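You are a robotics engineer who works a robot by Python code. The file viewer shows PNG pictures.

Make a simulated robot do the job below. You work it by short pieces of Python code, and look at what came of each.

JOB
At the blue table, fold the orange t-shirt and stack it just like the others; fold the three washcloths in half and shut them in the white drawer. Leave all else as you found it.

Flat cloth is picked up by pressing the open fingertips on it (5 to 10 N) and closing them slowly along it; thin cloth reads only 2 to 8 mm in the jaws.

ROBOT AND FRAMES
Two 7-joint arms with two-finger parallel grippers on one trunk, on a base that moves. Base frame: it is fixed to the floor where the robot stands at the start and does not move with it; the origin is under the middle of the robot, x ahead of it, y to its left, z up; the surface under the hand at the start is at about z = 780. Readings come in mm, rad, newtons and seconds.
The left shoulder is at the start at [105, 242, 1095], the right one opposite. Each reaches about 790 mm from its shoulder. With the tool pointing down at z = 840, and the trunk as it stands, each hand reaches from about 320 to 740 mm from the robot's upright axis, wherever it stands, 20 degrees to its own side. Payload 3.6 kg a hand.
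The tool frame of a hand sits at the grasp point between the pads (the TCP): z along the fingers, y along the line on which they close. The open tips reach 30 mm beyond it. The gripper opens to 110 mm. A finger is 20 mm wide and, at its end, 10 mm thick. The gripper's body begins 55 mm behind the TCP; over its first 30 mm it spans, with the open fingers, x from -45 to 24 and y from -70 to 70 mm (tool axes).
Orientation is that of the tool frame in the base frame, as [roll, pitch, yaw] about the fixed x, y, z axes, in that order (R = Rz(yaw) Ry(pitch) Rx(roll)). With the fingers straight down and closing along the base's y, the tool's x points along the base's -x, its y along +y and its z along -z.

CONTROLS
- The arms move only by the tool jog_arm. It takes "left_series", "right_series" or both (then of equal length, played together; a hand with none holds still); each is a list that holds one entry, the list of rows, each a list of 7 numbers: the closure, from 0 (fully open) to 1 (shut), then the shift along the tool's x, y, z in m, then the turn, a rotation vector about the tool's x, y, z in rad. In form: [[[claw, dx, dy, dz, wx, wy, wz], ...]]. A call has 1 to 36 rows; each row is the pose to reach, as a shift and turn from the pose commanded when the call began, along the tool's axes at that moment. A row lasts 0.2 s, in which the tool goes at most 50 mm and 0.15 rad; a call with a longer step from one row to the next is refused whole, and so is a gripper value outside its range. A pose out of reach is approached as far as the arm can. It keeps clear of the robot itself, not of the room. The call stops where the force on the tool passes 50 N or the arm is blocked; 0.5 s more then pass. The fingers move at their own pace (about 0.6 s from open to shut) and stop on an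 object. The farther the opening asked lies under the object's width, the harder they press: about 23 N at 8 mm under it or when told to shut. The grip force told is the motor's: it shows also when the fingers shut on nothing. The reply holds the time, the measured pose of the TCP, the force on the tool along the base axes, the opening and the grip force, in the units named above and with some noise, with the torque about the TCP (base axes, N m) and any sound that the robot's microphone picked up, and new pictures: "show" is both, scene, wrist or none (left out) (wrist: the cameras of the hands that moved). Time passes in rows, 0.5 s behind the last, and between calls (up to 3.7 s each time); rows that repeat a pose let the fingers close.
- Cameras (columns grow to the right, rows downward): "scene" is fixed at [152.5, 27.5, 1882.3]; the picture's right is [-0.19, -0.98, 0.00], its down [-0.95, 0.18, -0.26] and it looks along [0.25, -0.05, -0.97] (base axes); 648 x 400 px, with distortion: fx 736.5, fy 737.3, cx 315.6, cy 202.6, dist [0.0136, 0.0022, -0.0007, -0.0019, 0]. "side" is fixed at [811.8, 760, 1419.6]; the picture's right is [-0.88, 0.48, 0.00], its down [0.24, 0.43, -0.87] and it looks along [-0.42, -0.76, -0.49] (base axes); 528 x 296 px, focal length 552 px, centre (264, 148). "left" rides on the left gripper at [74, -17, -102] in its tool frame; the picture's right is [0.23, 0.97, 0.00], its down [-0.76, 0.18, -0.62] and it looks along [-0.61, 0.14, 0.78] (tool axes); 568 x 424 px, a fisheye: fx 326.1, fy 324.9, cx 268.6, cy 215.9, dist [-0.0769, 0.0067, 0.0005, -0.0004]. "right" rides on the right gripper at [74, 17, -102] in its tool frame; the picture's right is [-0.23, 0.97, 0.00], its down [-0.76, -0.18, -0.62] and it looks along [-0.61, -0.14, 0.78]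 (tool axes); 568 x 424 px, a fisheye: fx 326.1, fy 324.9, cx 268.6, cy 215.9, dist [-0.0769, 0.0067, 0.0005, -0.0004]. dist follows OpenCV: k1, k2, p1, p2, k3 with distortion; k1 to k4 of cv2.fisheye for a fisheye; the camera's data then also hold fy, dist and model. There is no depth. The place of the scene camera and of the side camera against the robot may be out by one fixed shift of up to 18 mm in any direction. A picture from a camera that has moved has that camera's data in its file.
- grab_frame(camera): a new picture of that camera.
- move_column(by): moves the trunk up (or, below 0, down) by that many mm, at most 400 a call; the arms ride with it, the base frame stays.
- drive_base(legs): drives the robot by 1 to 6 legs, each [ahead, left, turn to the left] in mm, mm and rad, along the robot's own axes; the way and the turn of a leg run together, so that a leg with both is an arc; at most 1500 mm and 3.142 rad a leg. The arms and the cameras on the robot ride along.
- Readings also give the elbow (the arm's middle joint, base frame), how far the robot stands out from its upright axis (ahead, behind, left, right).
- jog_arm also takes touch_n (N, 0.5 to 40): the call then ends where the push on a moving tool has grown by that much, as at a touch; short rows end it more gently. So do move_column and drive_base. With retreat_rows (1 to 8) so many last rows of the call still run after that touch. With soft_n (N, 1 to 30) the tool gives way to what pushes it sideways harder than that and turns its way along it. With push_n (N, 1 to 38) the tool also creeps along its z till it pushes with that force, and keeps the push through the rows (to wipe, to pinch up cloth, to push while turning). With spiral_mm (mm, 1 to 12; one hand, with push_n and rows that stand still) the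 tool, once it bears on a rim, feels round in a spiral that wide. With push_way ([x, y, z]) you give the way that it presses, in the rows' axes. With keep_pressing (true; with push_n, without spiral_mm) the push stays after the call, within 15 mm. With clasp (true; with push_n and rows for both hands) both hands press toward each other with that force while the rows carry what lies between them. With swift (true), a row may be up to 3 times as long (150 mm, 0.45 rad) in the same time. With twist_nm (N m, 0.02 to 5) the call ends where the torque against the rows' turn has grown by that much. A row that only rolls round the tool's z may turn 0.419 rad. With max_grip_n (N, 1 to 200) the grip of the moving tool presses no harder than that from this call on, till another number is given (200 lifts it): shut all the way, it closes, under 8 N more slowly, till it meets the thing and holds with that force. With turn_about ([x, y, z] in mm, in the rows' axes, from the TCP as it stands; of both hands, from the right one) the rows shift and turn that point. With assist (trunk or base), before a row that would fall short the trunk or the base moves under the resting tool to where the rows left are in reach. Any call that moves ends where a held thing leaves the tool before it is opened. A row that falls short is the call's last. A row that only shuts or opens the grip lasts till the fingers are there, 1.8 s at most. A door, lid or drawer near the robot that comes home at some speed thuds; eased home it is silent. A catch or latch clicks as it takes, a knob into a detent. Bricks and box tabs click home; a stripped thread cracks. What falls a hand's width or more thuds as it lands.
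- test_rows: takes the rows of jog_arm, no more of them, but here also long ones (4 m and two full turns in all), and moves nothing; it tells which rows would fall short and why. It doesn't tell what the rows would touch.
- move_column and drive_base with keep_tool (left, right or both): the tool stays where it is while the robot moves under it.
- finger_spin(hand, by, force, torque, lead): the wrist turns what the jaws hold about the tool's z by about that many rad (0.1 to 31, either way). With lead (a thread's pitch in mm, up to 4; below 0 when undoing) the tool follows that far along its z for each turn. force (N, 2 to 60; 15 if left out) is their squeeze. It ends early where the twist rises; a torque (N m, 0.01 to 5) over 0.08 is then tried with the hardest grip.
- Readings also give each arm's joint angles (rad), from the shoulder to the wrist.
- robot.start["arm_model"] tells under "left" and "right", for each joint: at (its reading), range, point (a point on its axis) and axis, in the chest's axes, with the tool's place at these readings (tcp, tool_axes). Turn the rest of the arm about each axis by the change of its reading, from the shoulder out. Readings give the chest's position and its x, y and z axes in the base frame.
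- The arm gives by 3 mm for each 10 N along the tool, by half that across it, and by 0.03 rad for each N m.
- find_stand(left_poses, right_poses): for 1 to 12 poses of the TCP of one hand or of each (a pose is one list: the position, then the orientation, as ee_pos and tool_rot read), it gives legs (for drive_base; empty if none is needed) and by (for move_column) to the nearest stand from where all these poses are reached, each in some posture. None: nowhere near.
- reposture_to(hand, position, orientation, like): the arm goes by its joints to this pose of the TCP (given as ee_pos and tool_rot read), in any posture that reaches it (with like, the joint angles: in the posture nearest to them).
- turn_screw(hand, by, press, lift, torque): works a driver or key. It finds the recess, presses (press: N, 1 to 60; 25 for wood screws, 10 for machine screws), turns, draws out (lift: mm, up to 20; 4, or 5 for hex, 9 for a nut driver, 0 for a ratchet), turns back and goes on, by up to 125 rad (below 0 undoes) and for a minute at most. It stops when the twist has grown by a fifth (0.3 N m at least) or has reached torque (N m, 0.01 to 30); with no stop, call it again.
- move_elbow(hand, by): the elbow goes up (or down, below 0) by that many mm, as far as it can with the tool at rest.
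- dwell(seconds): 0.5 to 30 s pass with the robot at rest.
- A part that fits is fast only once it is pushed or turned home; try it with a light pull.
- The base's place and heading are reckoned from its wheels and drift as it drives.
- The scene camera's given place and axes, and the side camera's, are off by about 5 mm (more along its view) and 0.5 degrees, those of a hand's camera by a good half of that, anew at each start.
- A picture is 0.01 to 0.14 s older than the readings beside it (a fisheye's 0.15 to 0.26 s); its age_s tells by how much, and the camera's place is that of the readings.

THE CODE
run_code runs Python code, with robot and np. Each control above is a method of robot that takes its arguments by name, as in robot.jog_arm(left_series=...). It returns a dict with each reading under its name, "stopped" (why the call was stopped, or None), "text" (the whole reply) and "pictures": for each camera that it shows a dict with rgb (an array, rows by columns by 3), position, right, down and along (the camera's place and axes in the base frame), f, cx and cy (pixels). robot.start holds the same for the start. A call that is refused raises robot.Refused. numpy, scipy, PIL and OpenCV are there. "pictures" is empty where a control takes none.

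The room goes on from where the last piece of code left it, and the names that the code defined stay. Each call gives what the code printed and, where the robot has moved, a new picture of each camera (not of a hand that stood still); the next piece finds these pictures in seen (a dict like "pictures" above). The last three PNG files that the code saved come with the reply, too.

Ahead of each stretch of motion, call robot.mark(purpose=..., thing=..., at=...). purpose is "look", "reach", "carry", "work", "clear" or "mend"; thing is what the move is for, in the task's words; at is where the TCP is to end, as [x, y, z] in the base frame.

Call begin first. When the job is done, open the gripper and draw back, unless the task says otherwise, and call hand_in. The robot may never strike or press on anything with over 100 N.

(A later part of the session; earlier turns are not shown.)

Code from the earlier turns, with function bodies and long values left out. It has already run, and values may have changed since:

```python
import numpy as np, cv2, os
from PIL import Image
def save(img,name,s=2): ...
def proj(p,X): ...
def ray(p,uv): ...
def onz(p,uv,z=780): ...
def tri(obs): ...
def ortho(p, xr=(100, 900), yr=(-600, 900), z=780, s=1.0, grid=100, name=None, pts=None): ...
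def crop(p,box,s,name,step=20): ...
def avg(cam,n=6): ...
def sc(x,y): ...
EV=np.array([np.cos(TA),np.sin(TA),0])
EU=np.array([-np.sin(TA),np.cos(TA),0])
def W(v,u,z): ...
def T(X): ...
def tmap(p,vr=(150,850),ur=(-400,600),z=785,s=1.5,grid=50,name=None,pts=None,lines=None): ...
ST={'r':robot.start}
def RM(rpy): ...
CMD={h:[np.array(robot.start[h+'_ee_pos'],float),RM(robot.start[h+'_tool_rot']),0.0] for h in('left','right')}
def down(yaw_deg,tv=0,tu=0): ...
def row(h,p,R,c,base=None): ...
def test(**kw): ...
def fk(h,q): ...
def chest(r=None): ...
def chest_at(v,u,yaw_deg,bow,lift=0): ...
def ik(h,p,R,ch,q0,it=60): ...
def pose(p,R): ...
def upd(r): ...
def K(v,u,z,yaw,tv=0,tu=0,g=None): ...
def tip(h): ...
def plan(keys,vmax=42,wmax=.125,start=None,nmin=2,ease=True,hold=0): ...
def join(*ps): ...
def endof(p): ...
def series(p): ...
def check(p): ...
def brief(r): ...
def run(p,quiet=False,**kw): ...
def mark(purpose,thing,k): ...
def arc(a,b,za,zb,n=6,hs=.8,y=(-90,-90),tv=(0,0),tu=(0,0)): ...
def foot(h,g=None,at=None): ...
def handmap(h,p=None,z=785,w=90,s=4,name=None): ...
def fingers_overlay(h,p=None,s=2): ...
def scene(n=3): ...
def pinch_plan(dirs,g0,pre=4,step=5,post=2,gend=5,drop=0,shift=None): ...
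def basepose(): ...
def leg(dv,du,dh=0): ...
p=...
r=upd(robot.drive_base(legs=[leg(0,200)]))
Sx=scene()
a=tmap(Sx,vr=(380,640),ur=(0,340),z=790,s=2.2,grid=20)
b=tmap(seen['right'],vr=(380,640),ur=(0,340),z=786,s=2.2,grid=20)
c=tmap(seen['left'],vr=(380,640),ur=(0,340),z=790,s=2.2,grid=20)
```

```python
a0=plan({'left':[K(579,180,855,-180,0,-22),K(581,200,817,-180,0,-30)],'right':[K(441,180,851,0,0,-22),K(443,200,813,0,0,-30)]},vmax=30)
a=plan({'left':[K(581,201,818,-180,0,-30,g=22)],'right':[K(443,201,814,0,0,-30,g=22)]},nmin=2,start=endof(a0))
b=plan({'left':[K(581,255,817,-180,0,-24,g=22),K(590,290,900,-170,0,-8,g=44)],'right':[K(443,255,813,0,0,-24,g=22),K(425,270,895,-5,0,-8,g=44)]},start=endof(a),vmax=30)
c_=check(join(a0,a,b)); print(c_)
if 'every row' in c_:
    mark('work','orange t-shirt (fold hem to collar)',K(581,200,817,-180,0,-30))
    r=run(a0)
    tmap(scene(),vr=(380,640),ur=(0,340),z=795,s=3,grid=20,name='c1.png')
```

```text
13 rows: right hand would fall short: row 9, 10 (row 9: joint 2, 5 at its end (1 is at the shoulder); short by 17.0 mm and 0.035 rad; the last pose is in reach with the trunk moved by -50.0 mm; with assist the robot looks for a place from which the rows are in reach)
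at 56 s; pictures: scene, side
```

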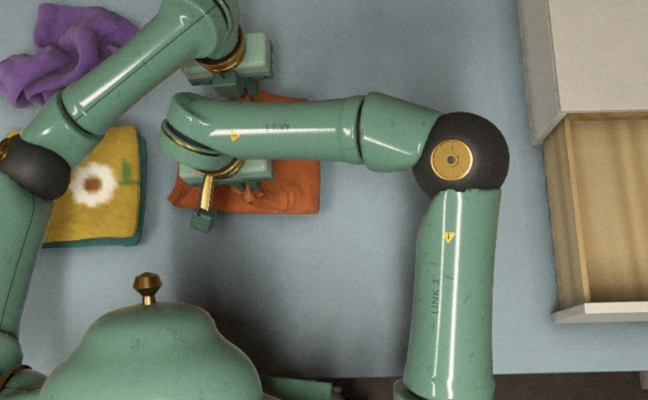

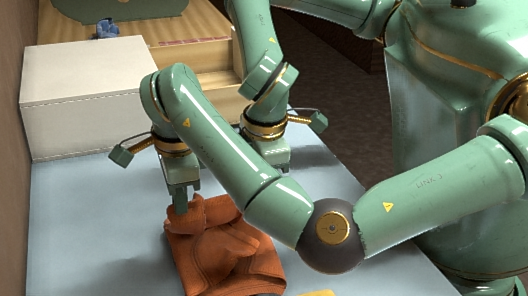

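```python
a0=plan({'left':[K(579,180,855,-180,0,-22),K(581,200,817,-180,0,-30)],'right':[K(441,180,851,0,0,-22),K(443,200,813,0,0,-28)]},vmax=30)
a=plan({'left':[K(581,201,818,-180,0,-30,g=22)],'right':[K(443,201,814,0,0,-27,g=22)]},nmin=2,start=endof(a0))
b=plan({'left':[K(581,255,817,-180,0,-18,g=22),K(590,290,900,-170,0,-5,g=44)],'right':[K(443,255,812,0,0,-10,g=22),K(425,250,895,-5,0,0,g=44)]},start=endof(a),vmax=30)
c_=check(join(a0,a,b)); print(c_)
if 'every row' in c_:
    mark('work','orange t-shirt (fold hem to collar)',K(581,200,817,-180,0,-30))
    r=run(a0)
    tmap(scene(),vr=(380,640),ur=(0,340),z=795,s=3,grid=20,name='c1.png')
```

```text
14 rows: every row is in reach
t=57.7 stopped=None
 left: tip=[580.6 200.1 817. ] gap=7.0 grip=15.3 F=[-0.8, -0.3, 0.2] q=[ 0.99  0.31 -0.54  1.57  1.76 -2.08 -1.59]
 right: tip=[443.4 199.8 813.1] gap=7.5 grip=18.2 F=[1.3, 0.1, 0.2] q=[ 1.97 -0.4  -2.06  1.22 -1.93  1.94 -2.38] 
 left joints allow a turn about the tool's z of: [1.396, -4.712] | right joints allow a turn about the tool's z of: [5.76, -0.524]
at 58 s; pictures: scene, right, left, side, c1.png
```

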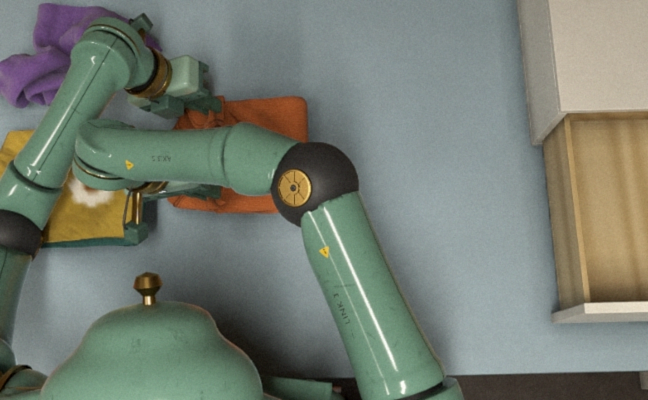

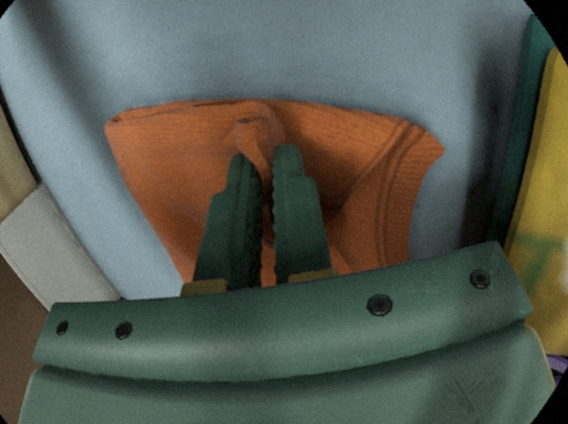

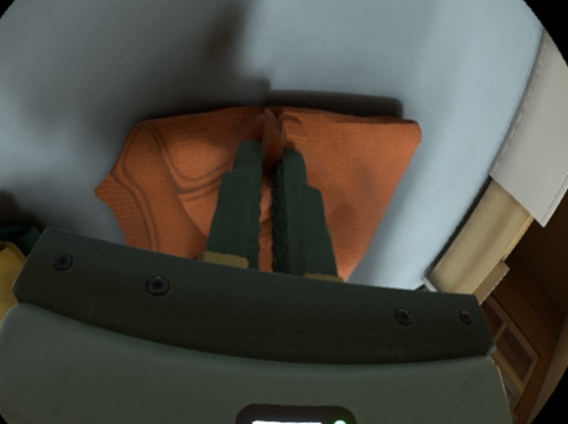

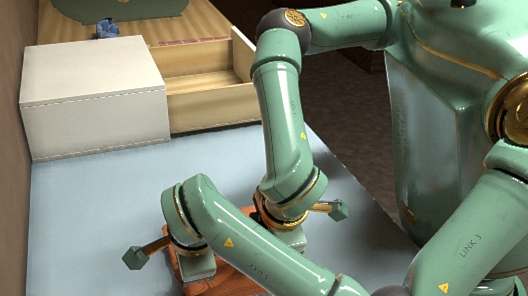

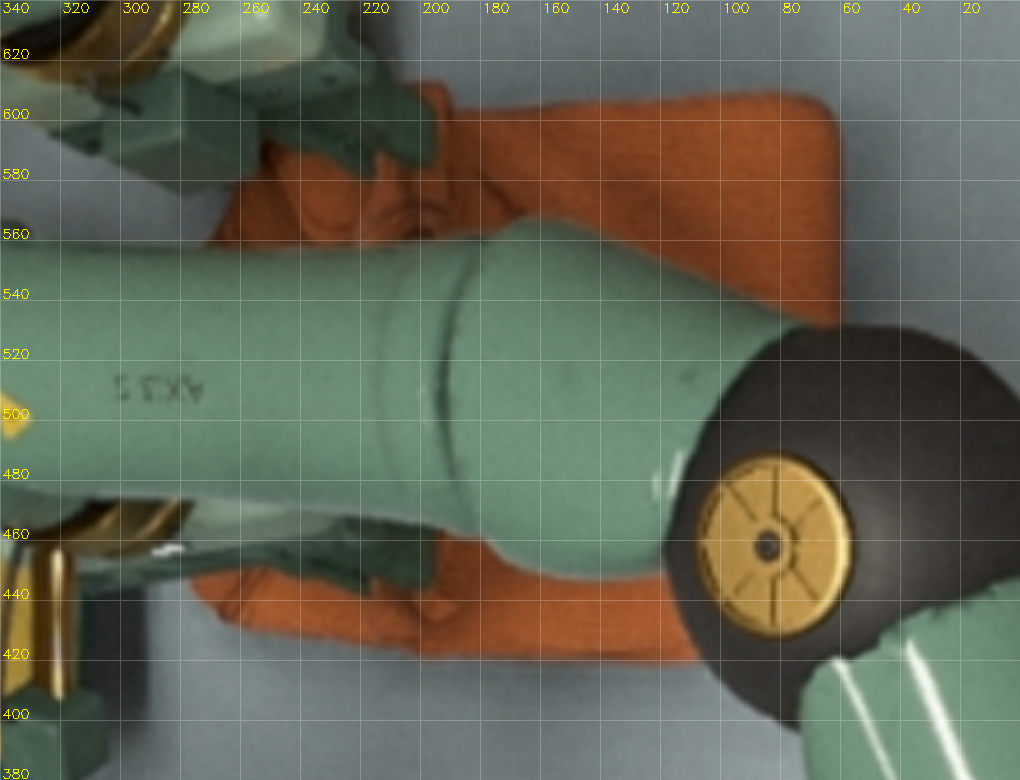

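```python
a=plan({'left':[K(581,201,818,-180,0,-30,g=22)],'right':[K(443,201,814,0,0,-27,g=22)]},nmin=2)
b=plan({'left':[K(581,255,817,-180,0,-18,g=22),K(585,290,890,-165,0,-8,g=50),K(540,300,915,-125,0,-5,g=50)],
        'right':[K(443,255,812,0,0,-10,g=22),K(425,235,885,-12,0,0,g=50),K(400,80,905,-50,0,5,g=50)]},start=endof(a),vmax=36)
p=join(a,b); c_=check(p); print(c_)
if 'every row' in c_:
    mark('clear','orange t-shirt',K(540,300,915,-125))
    r=run(p)
    tmap(scene(),vr=(380,640),ur=(0,340),z=800,s=3,grid=20,name='c1.png')
    crop(avg('side',3),(140,170,340,296),6,'c2.png')
```

```text
14 rows: every row is in reach
t=60.9 stopped=None
 left: tip=[540.  300.2 914.1] gap=50.2 grip=0.0 F=[0.1, -0.3, 0.1] q=[ 1.57  0.69 -1.13  1.8   2.31 -2.28 -0.16]
 right: tip=[400.2  79.9 905.7] gap=49.6 grip=0.0 F=[0.0, 0.0, -0.1] q=[ 1.9   0.51 -1.56  2.09 -2.03  1.8  -1.4 ] 
 left joints allow a turn about the tool's z of: [3.142, -4.014] | right joints allow a turn about the tool's z of: [4.887, -1.571]
at 61 s; pictures: scene, right, left, side, c1.png, c2.png
```

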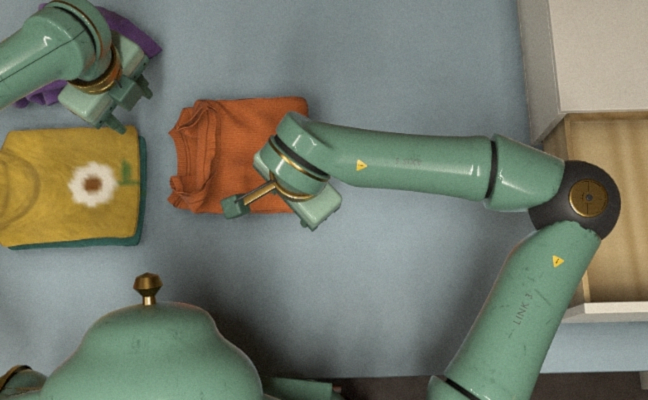

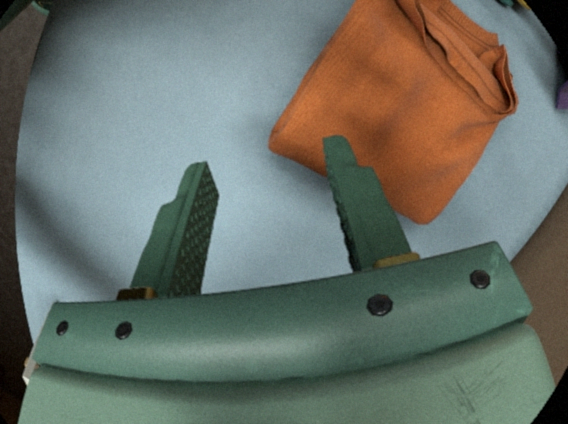

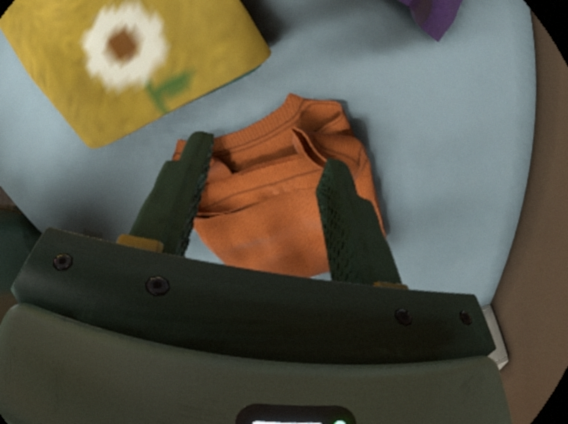

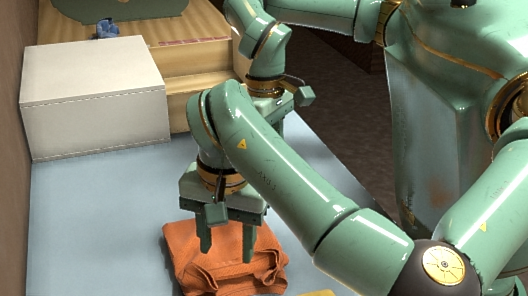

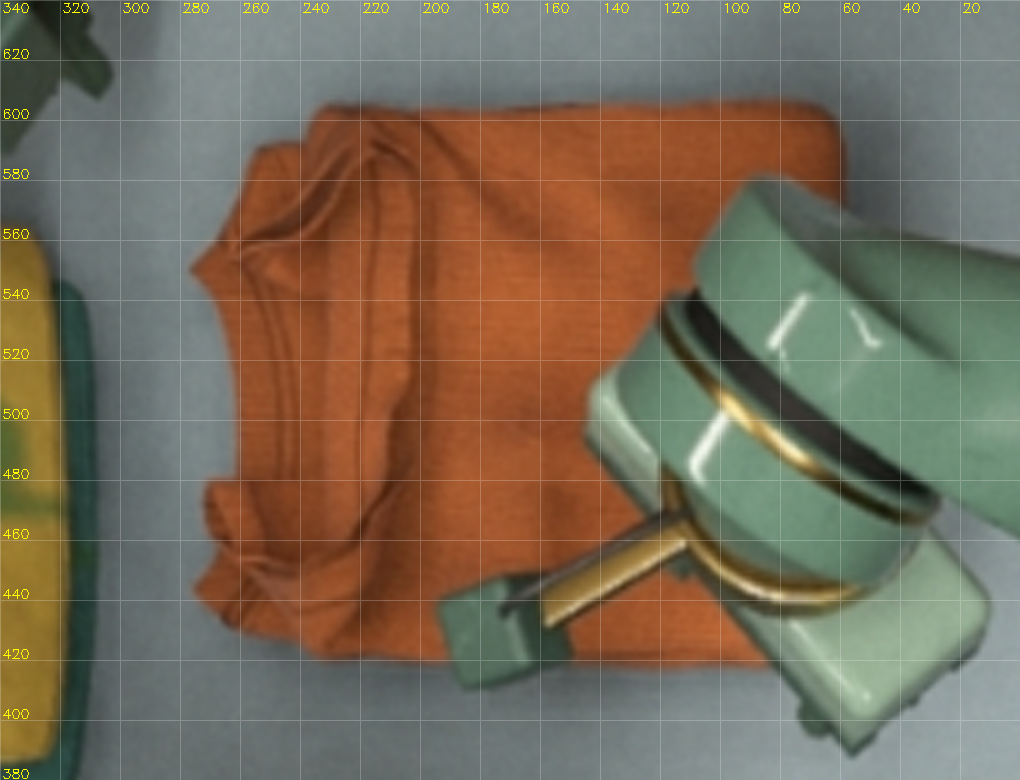

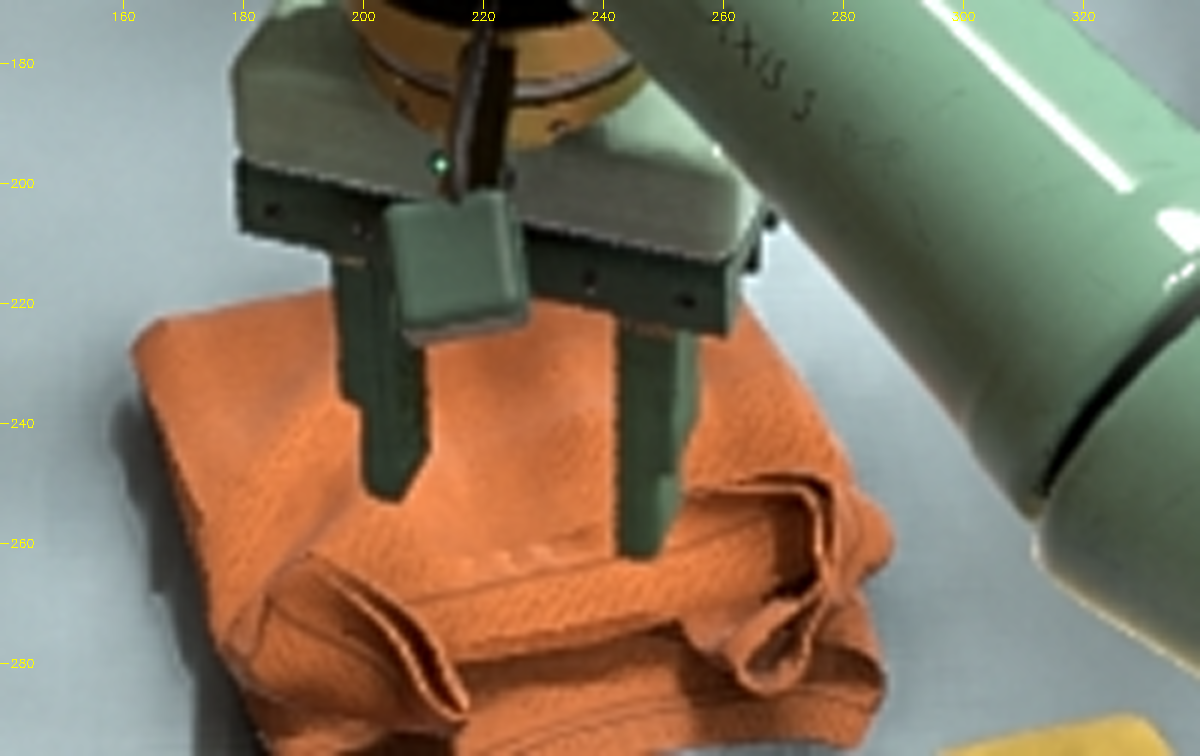

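```python
Sx=scene(4); Dc=avg('side',4); Lc=avg('left',3); Rc_=avg('right',3)
crop(Lc,(150,70,410,290),5,'c1.png',10)
crop(Rc_,(340,0,560,170),6,'c2.png',10)
crop(Sx,(150,85,320,225),7,'c3.png',10)
```

```text
at 61 s; pictures: c1.png, c2.png, c3.png
```

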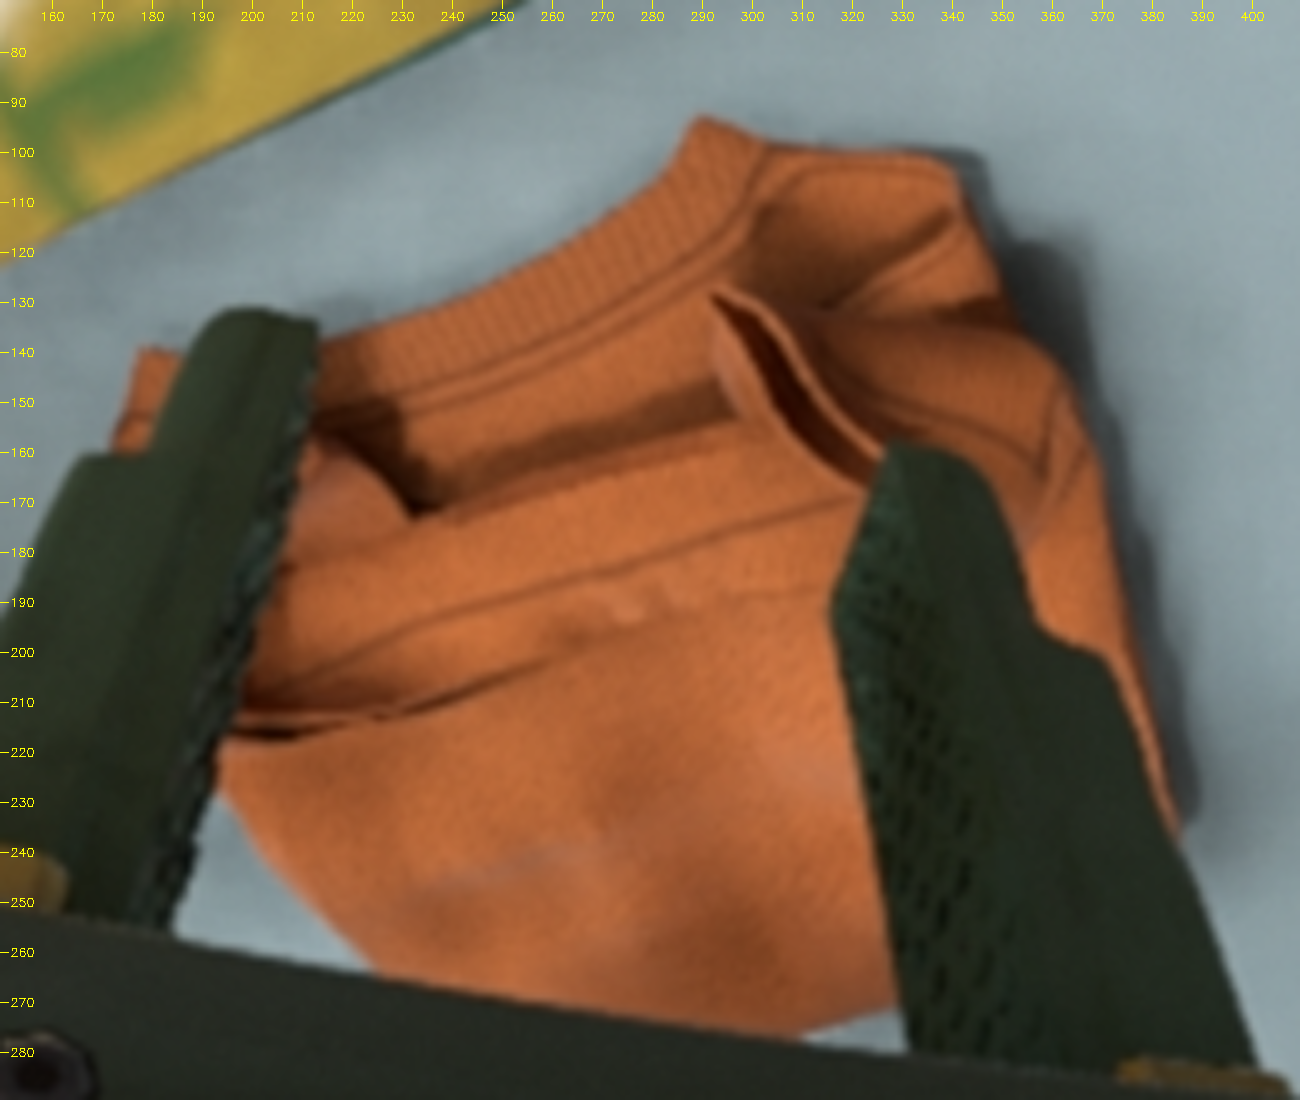

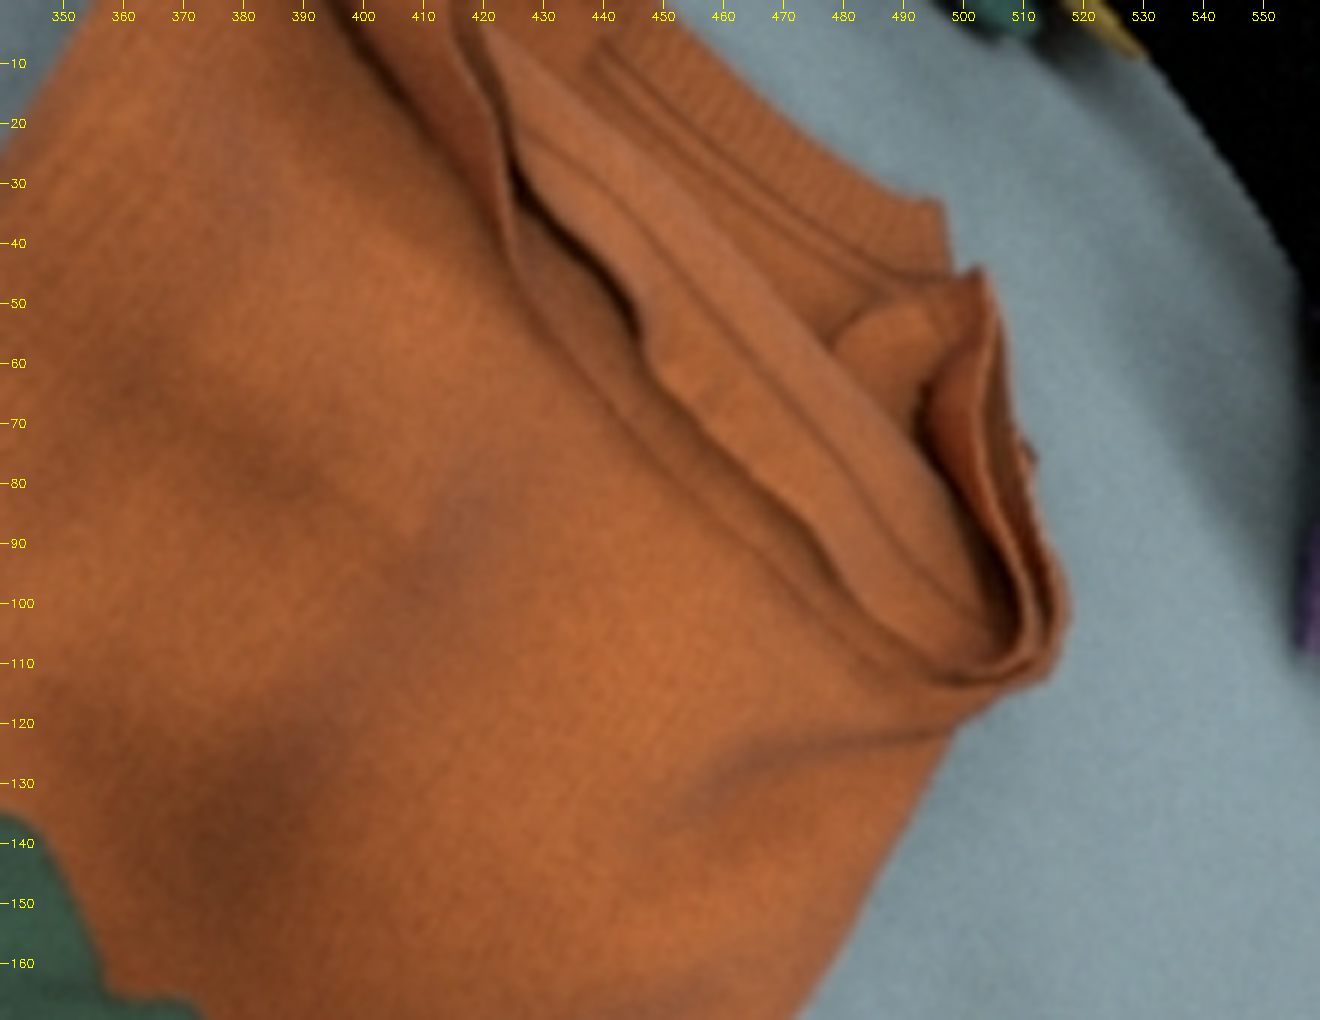

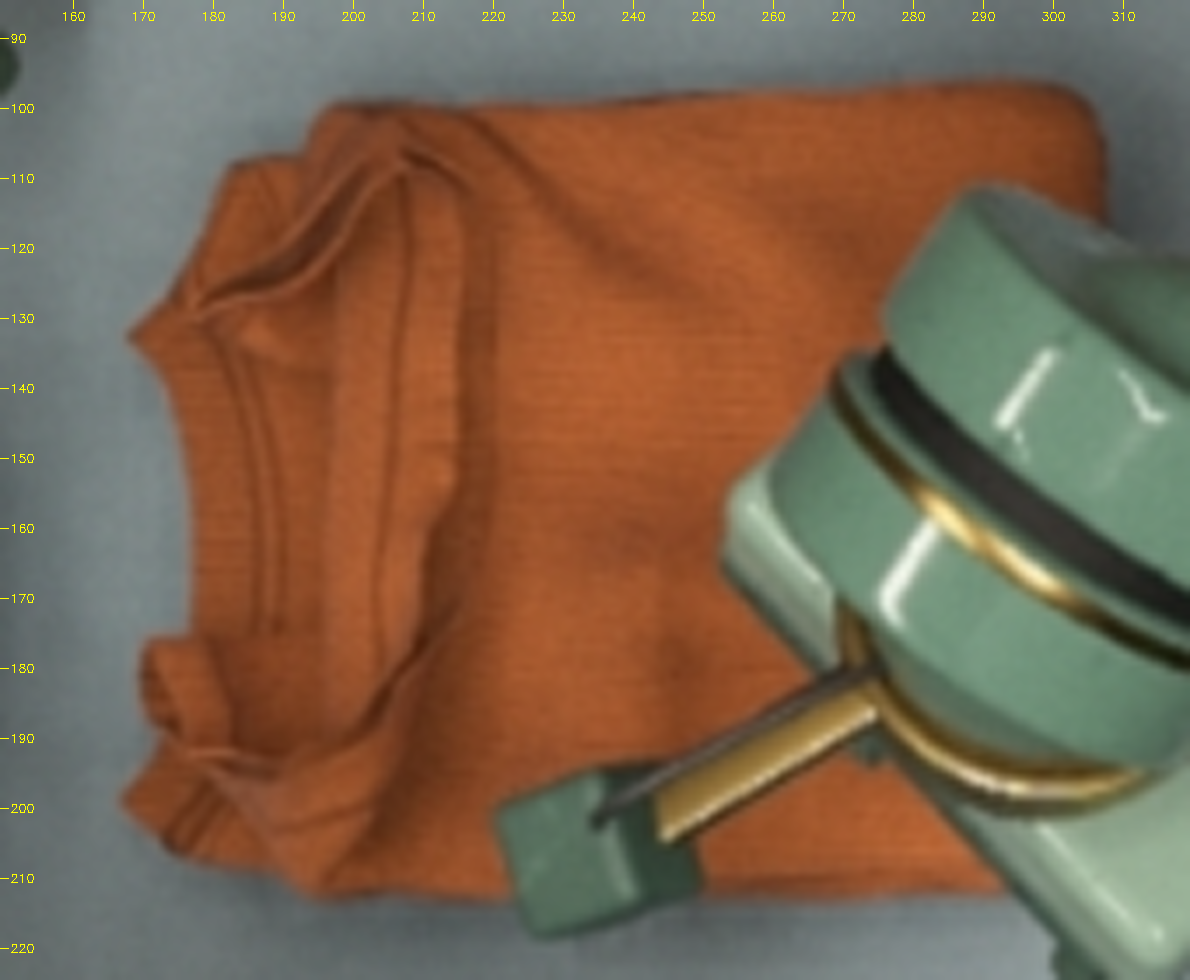

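```python
for n,o in {'farflap':[(Lc,(292,128)),(Rc_,(503,44)),(Sx,(177.5,128.5))],'farapex':[(Rc_,(511,106)),(Sx,(205,107)),(Dc,(192,262))],
 'kink':[(Lc,(265,199)),(Rc_,(447,60)),(Sx,(214.5,153))],'collar_far':[(Lc,(290,92.5)),(Rc_,(496.5,33)),(Sx,(167.7,133))],
 'nearwall':[(Sx,(203,187)),(Dc,(262,249.5))],'nearwall2':[(Sx,(190,193)),(Dc,(276.5,253))],'nearflap':[(Sx,(170,183)),(Dc,(266,284))],
 'foldfar':[(Sx,(305,99)),(Dc,(163,225)),(Rc_,(424,223))]}.items():
    X,e=tri(o); print(n,T(X).round(1),e)
```

```text
farflap [549.9 258.8 811.2] [array([3.3, 0.3]), array([ 0.7, -1.2]), array([0.4, 1.5])]
farapex [569.5 210.3 838.9] [array([ 2.4, -4.6]), array([2. , 3.6]), array([-4. , -0.9])]
kink [504.7 200.2 814.8] [array([5.2, 0.7]), array([ 2.8, -2.5]), array([0.9, 3.2])]
collar_far [556.6 278.  782.4] [array([1.4, 0. ]), array([-0.1, -2.8]), array([ 1.4, -0.4])]
nearwall [449.7 216.  834.1] [array([-0.4,  0.8]), array([-0.8, -0.2])]
nearwall2 [435.9 235.8 839.8] [array([-1.6,  3.1]), array([-3.1, -0.7])]
nearflap [462.9 269.8 811.3] [array([-0.7,  1.4]), array([-1.5, -0.3])]
foldfar [589.8  61.2 810.4] [array([0.4, 4.1]), array([-3. , -1.3]), array([ 2.3, -1.8])]
at 61 s; pictures: none, as the robot has not moved
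```

```python
a=plan({'left':[K(520,200,875,-98,g=72),K(512,168,835,-90),K(512,170,807,-90)],'right':[K(395,45,905,-65),K(392,25,905,-75),K(390,20,905,-80)]},vmax=36)
b=plan({'left':[K(512,225,805,-90),K(512,278,802,-90),K(505,292,835,-90),K(490,295,880,-90)]},start=endof(a),vmax=18)
b['right']=[a['right'][-1]]*len(b['left'])
p=join(a,b); c_=check(p); print(c_)
if 'every row' in c_:
    mark('mend','orange t-shirt (smooth the turned-back hem)',K(490,295,880,-90))
    r=run(p)
    tmap(scene(),vr=(380,640),ur=(0,340),z=800,s=3,grid=20,name='c1.png')
```

```text
20 rows: every row is in reach
t=65.3 stopped=None
 left: tip=[490.5 295.1 880.7] gap=72.1 grip=0.1 F=[0.1, 0.1, -0.5] q=[ 1.66  0.72 -1.36  1.99  2.23 -2.12  0.55]
 right: tip=[390.4  20.1 904.5] gap=49.6 grip=0.0 F=[0.4, 0.0, 0.3] q=[ 1.91  0.65 -1.57  2.18 -2.1   1.92 -0.97] 
 left joints allow a turn about the tool's z of: [4.014, -3.142] | right joints allow a turn about the tool's z of: [4.538, -2.094]
at 65 s; pictures: scene, right, left, side, c1.png
```

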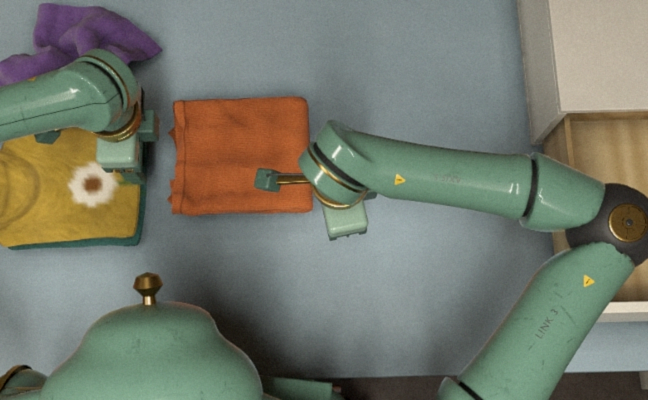

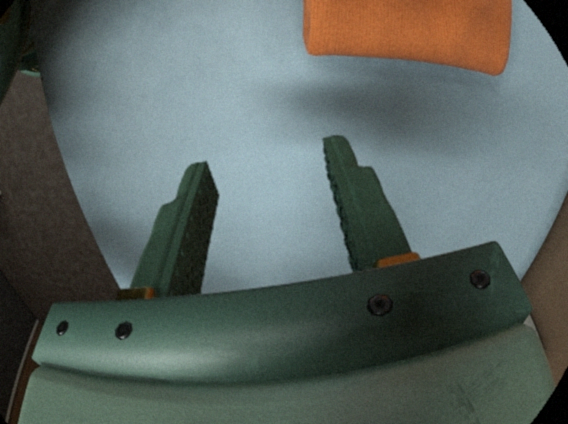

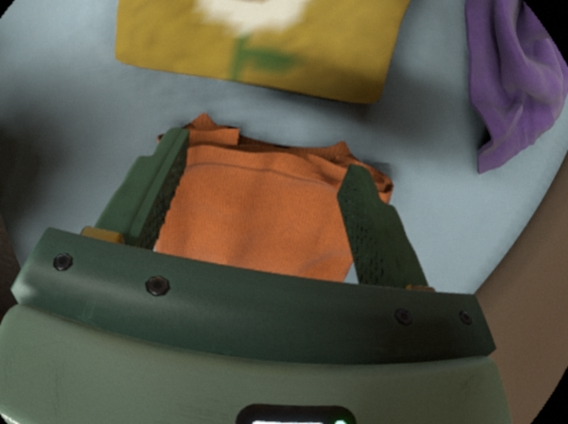

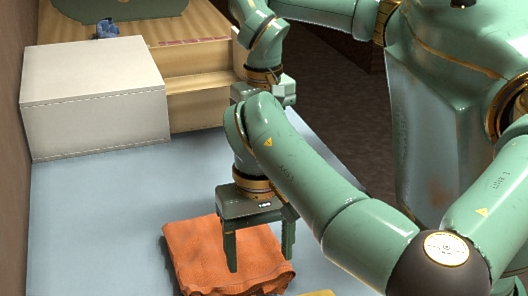

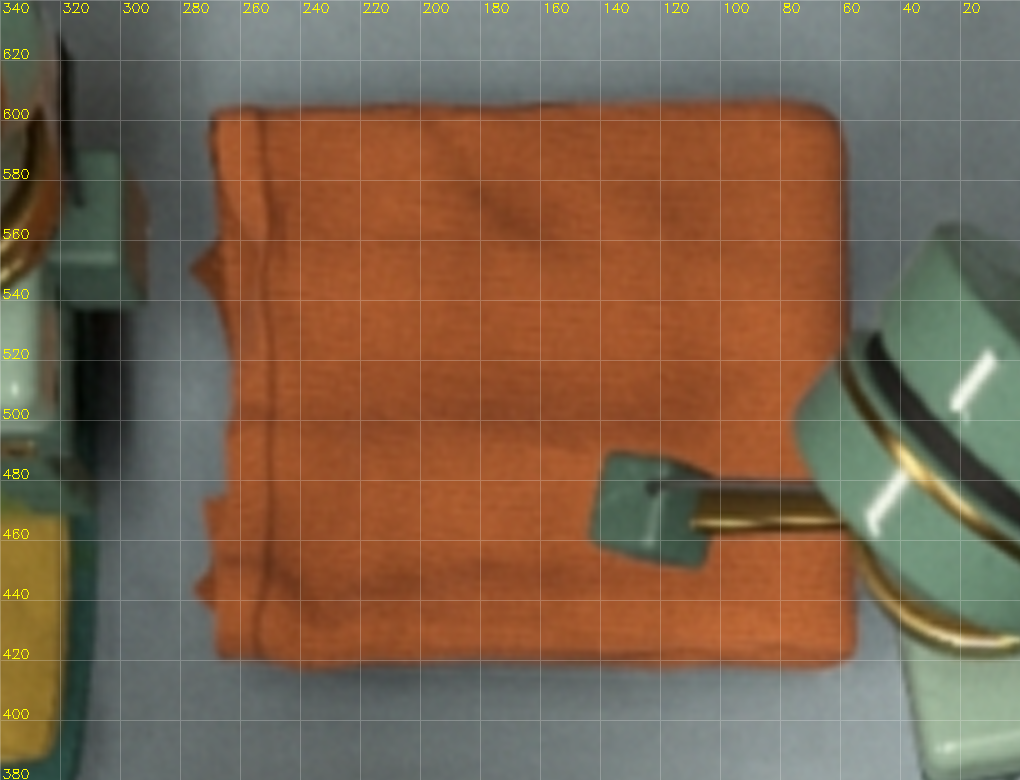

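```python
a=plan({'left':[K(458,240,862,-90,0,-6,g=46),K(454,228,822,-90,0,-6)],'right':[K(438,75,868,-88,0,8,g=46),K(448,88,820,-90,0,8)]},vmax=36)
b=plan({'left':[K(454,228,792,-90,0,-6),K(472,228,792,-90,0,-6),K(470,228,880,-90,5,-6),K(385,228,968,-90,0,-6)],
        'right':[K(448,88,788,-90,0,8),K(466,88,788,-90,0,8),K(464,88,876,-90,5,8),K(379,88,964,-90,0,8)]},start=endof(a))
print(check(join(a,b)))
mark('reach','orange t-shirt (near edge of the folded shirt)',K(454,228,822,-90,0,-6))
r=run(a)
Image.fromarray(np.hstack([handmap('left',z=802,w=80),handmap('right',z=800,w=80)])).save('c1.png')
```

```text
14 rows: every row is in reach
t=66.8 stopped=None
 left: tip=[454.  227.1 822.2] gap=46.4 grip=0.0 F=[-0.1, 0.2, 0.1] q=[ 1.46  0.59 -1.35  2.03  1.97 -1.97  0.6 ]
 right: tip=[448.   88.4 820.3] gap=46.6 grip=0.0 F=[0.2, -0.1, 0.2] q=[ 1.66  0.47 -1.58  1.89 -2.2   1.69 -0.81] 
 left joints allow a turn about the tool's z of: [4.014, -2.618] | right joints allow a turn about the tool's z of: [4.189, -2.269]
at 67 s; pictures: scene, right, left, side, c1.png
```

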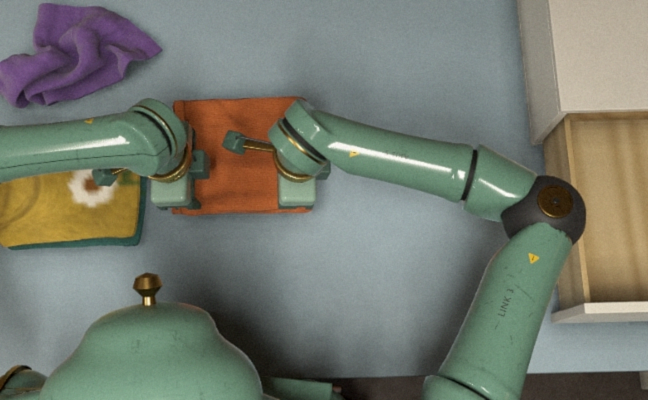

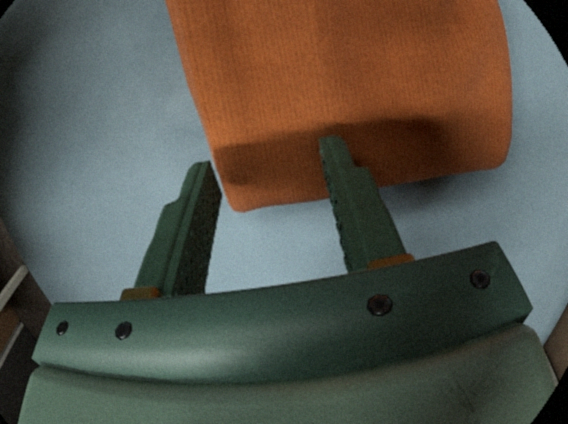

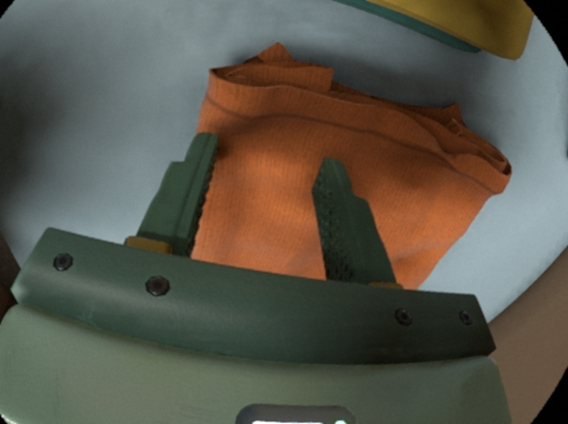

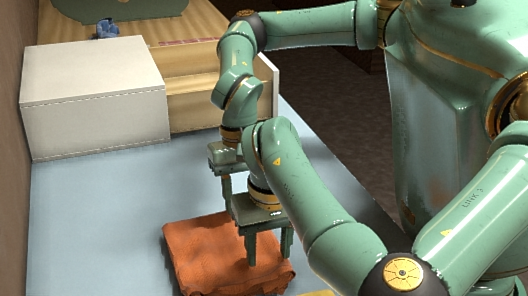

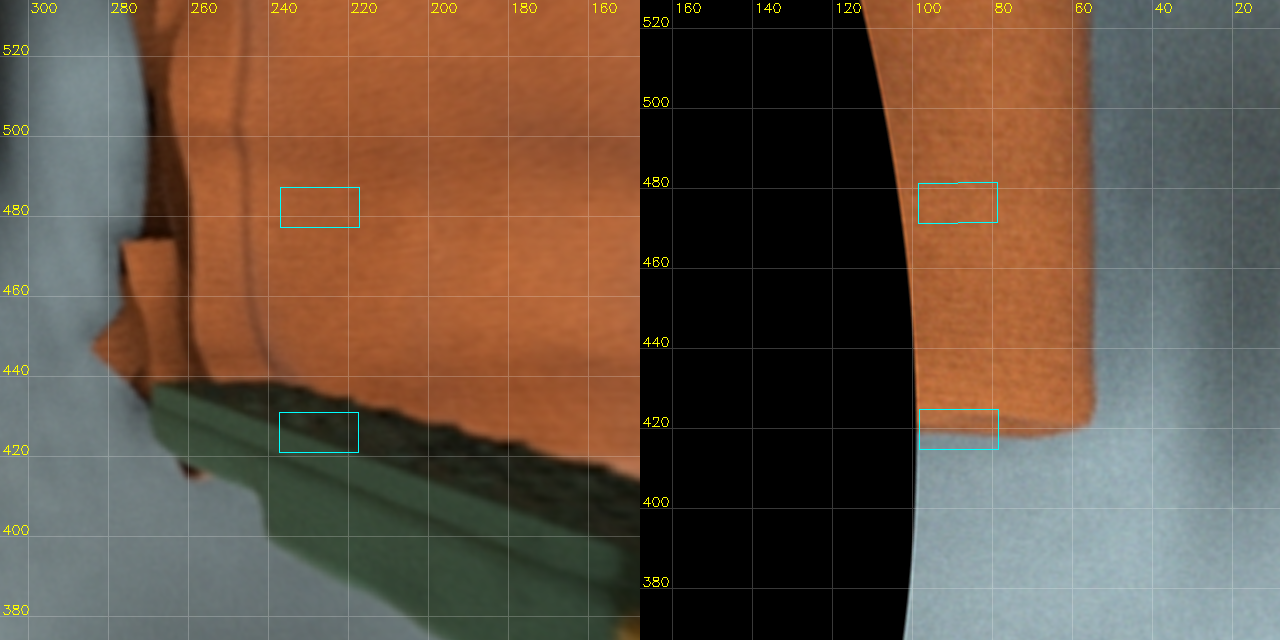

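```python
Image.fromarray(np.hstack([handmap('left',z=806,w=80),handmap('right',z=802,w=80)])).save('c1.png')
```

```text
at 67 s; pictures: c1.png
```

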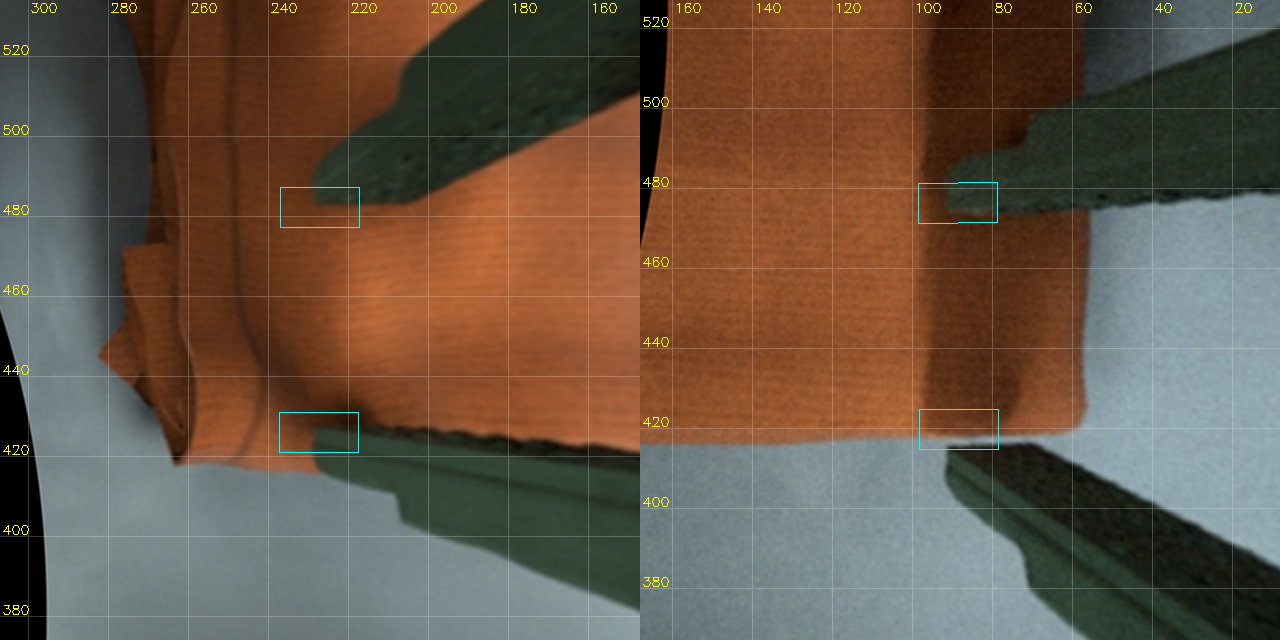

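```python
mark('work','orange t-shirt (pinch the folded shirt)',K(472,228,793,-90,0,-6))
r=run(pinch_plan({'left':(1,0),'right':(1,0)},46,pre=6,gend=13,drop=19,shift={'left':(2,2),'right':(6,-2)}),push_n=9)
```

```text
t=70.0 stopped=None
 left: tip=[470.6 226.  790.6] gap=6.1 grip=13.0 F=[-1.8, 0.3, 10.3] q=[ 1.38  0.57 -1.35  1.94  1.87 -1.92  0.49]
 right: tip=[469.5  92.  785.6] gap=7.9 grip=16.5 F=[-2.5, 0.8, 9.1] q=[ 1.6   0.42 -1.61  1.76 -2.22  1.62 -0.85] 
 left joints allow a turn about the tool's z of: [3.665, -2.618] | right joints allow a turn about the tool's z of: [4.189, -2.269]
at 70 s; pictures: scene, right, left, side
```

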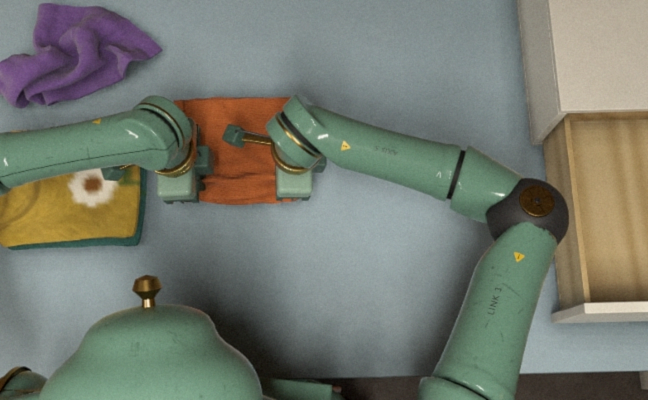

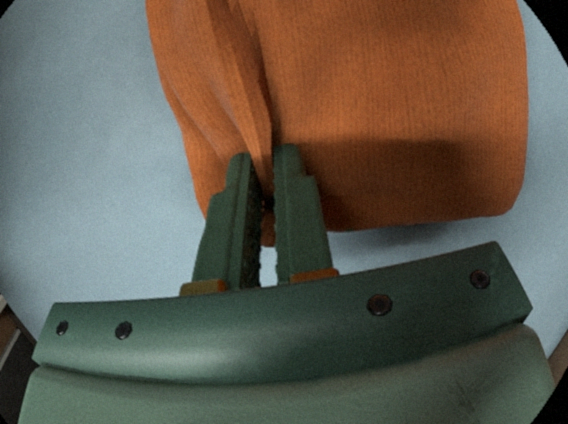

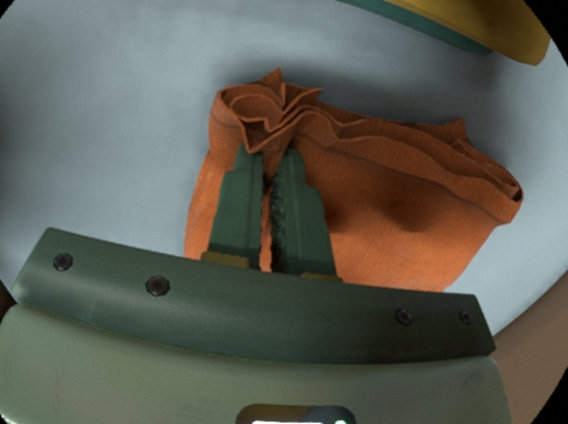

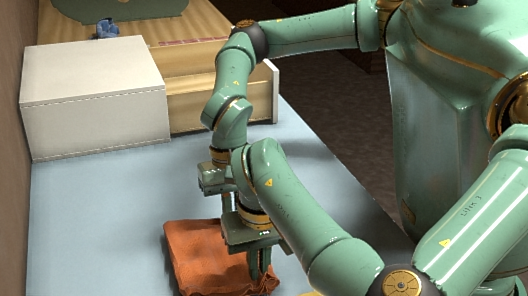

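```python
Lc=avg('left',3); Rc_=avg('right',3); Dc=avg('side',4); Sx=scene(4)
crop(Lc,(170,50,400,220),6,'c1.png',10)
crop(Dc,(150,200,320,296),8,'c2.png',10)
a=tmap(Lc,vr=(390,620),ur=(170,310),z=787,s=4,grid=20); b=tmap(Sx,vr=(390,620),ur=(40,300),z=790,s=4,grid=20)
Image.fromarray(np.hstack([a,b])).save('c3.png')
```

```text
at 70 s; pictures: c1.png, c2.png, c3.png
```

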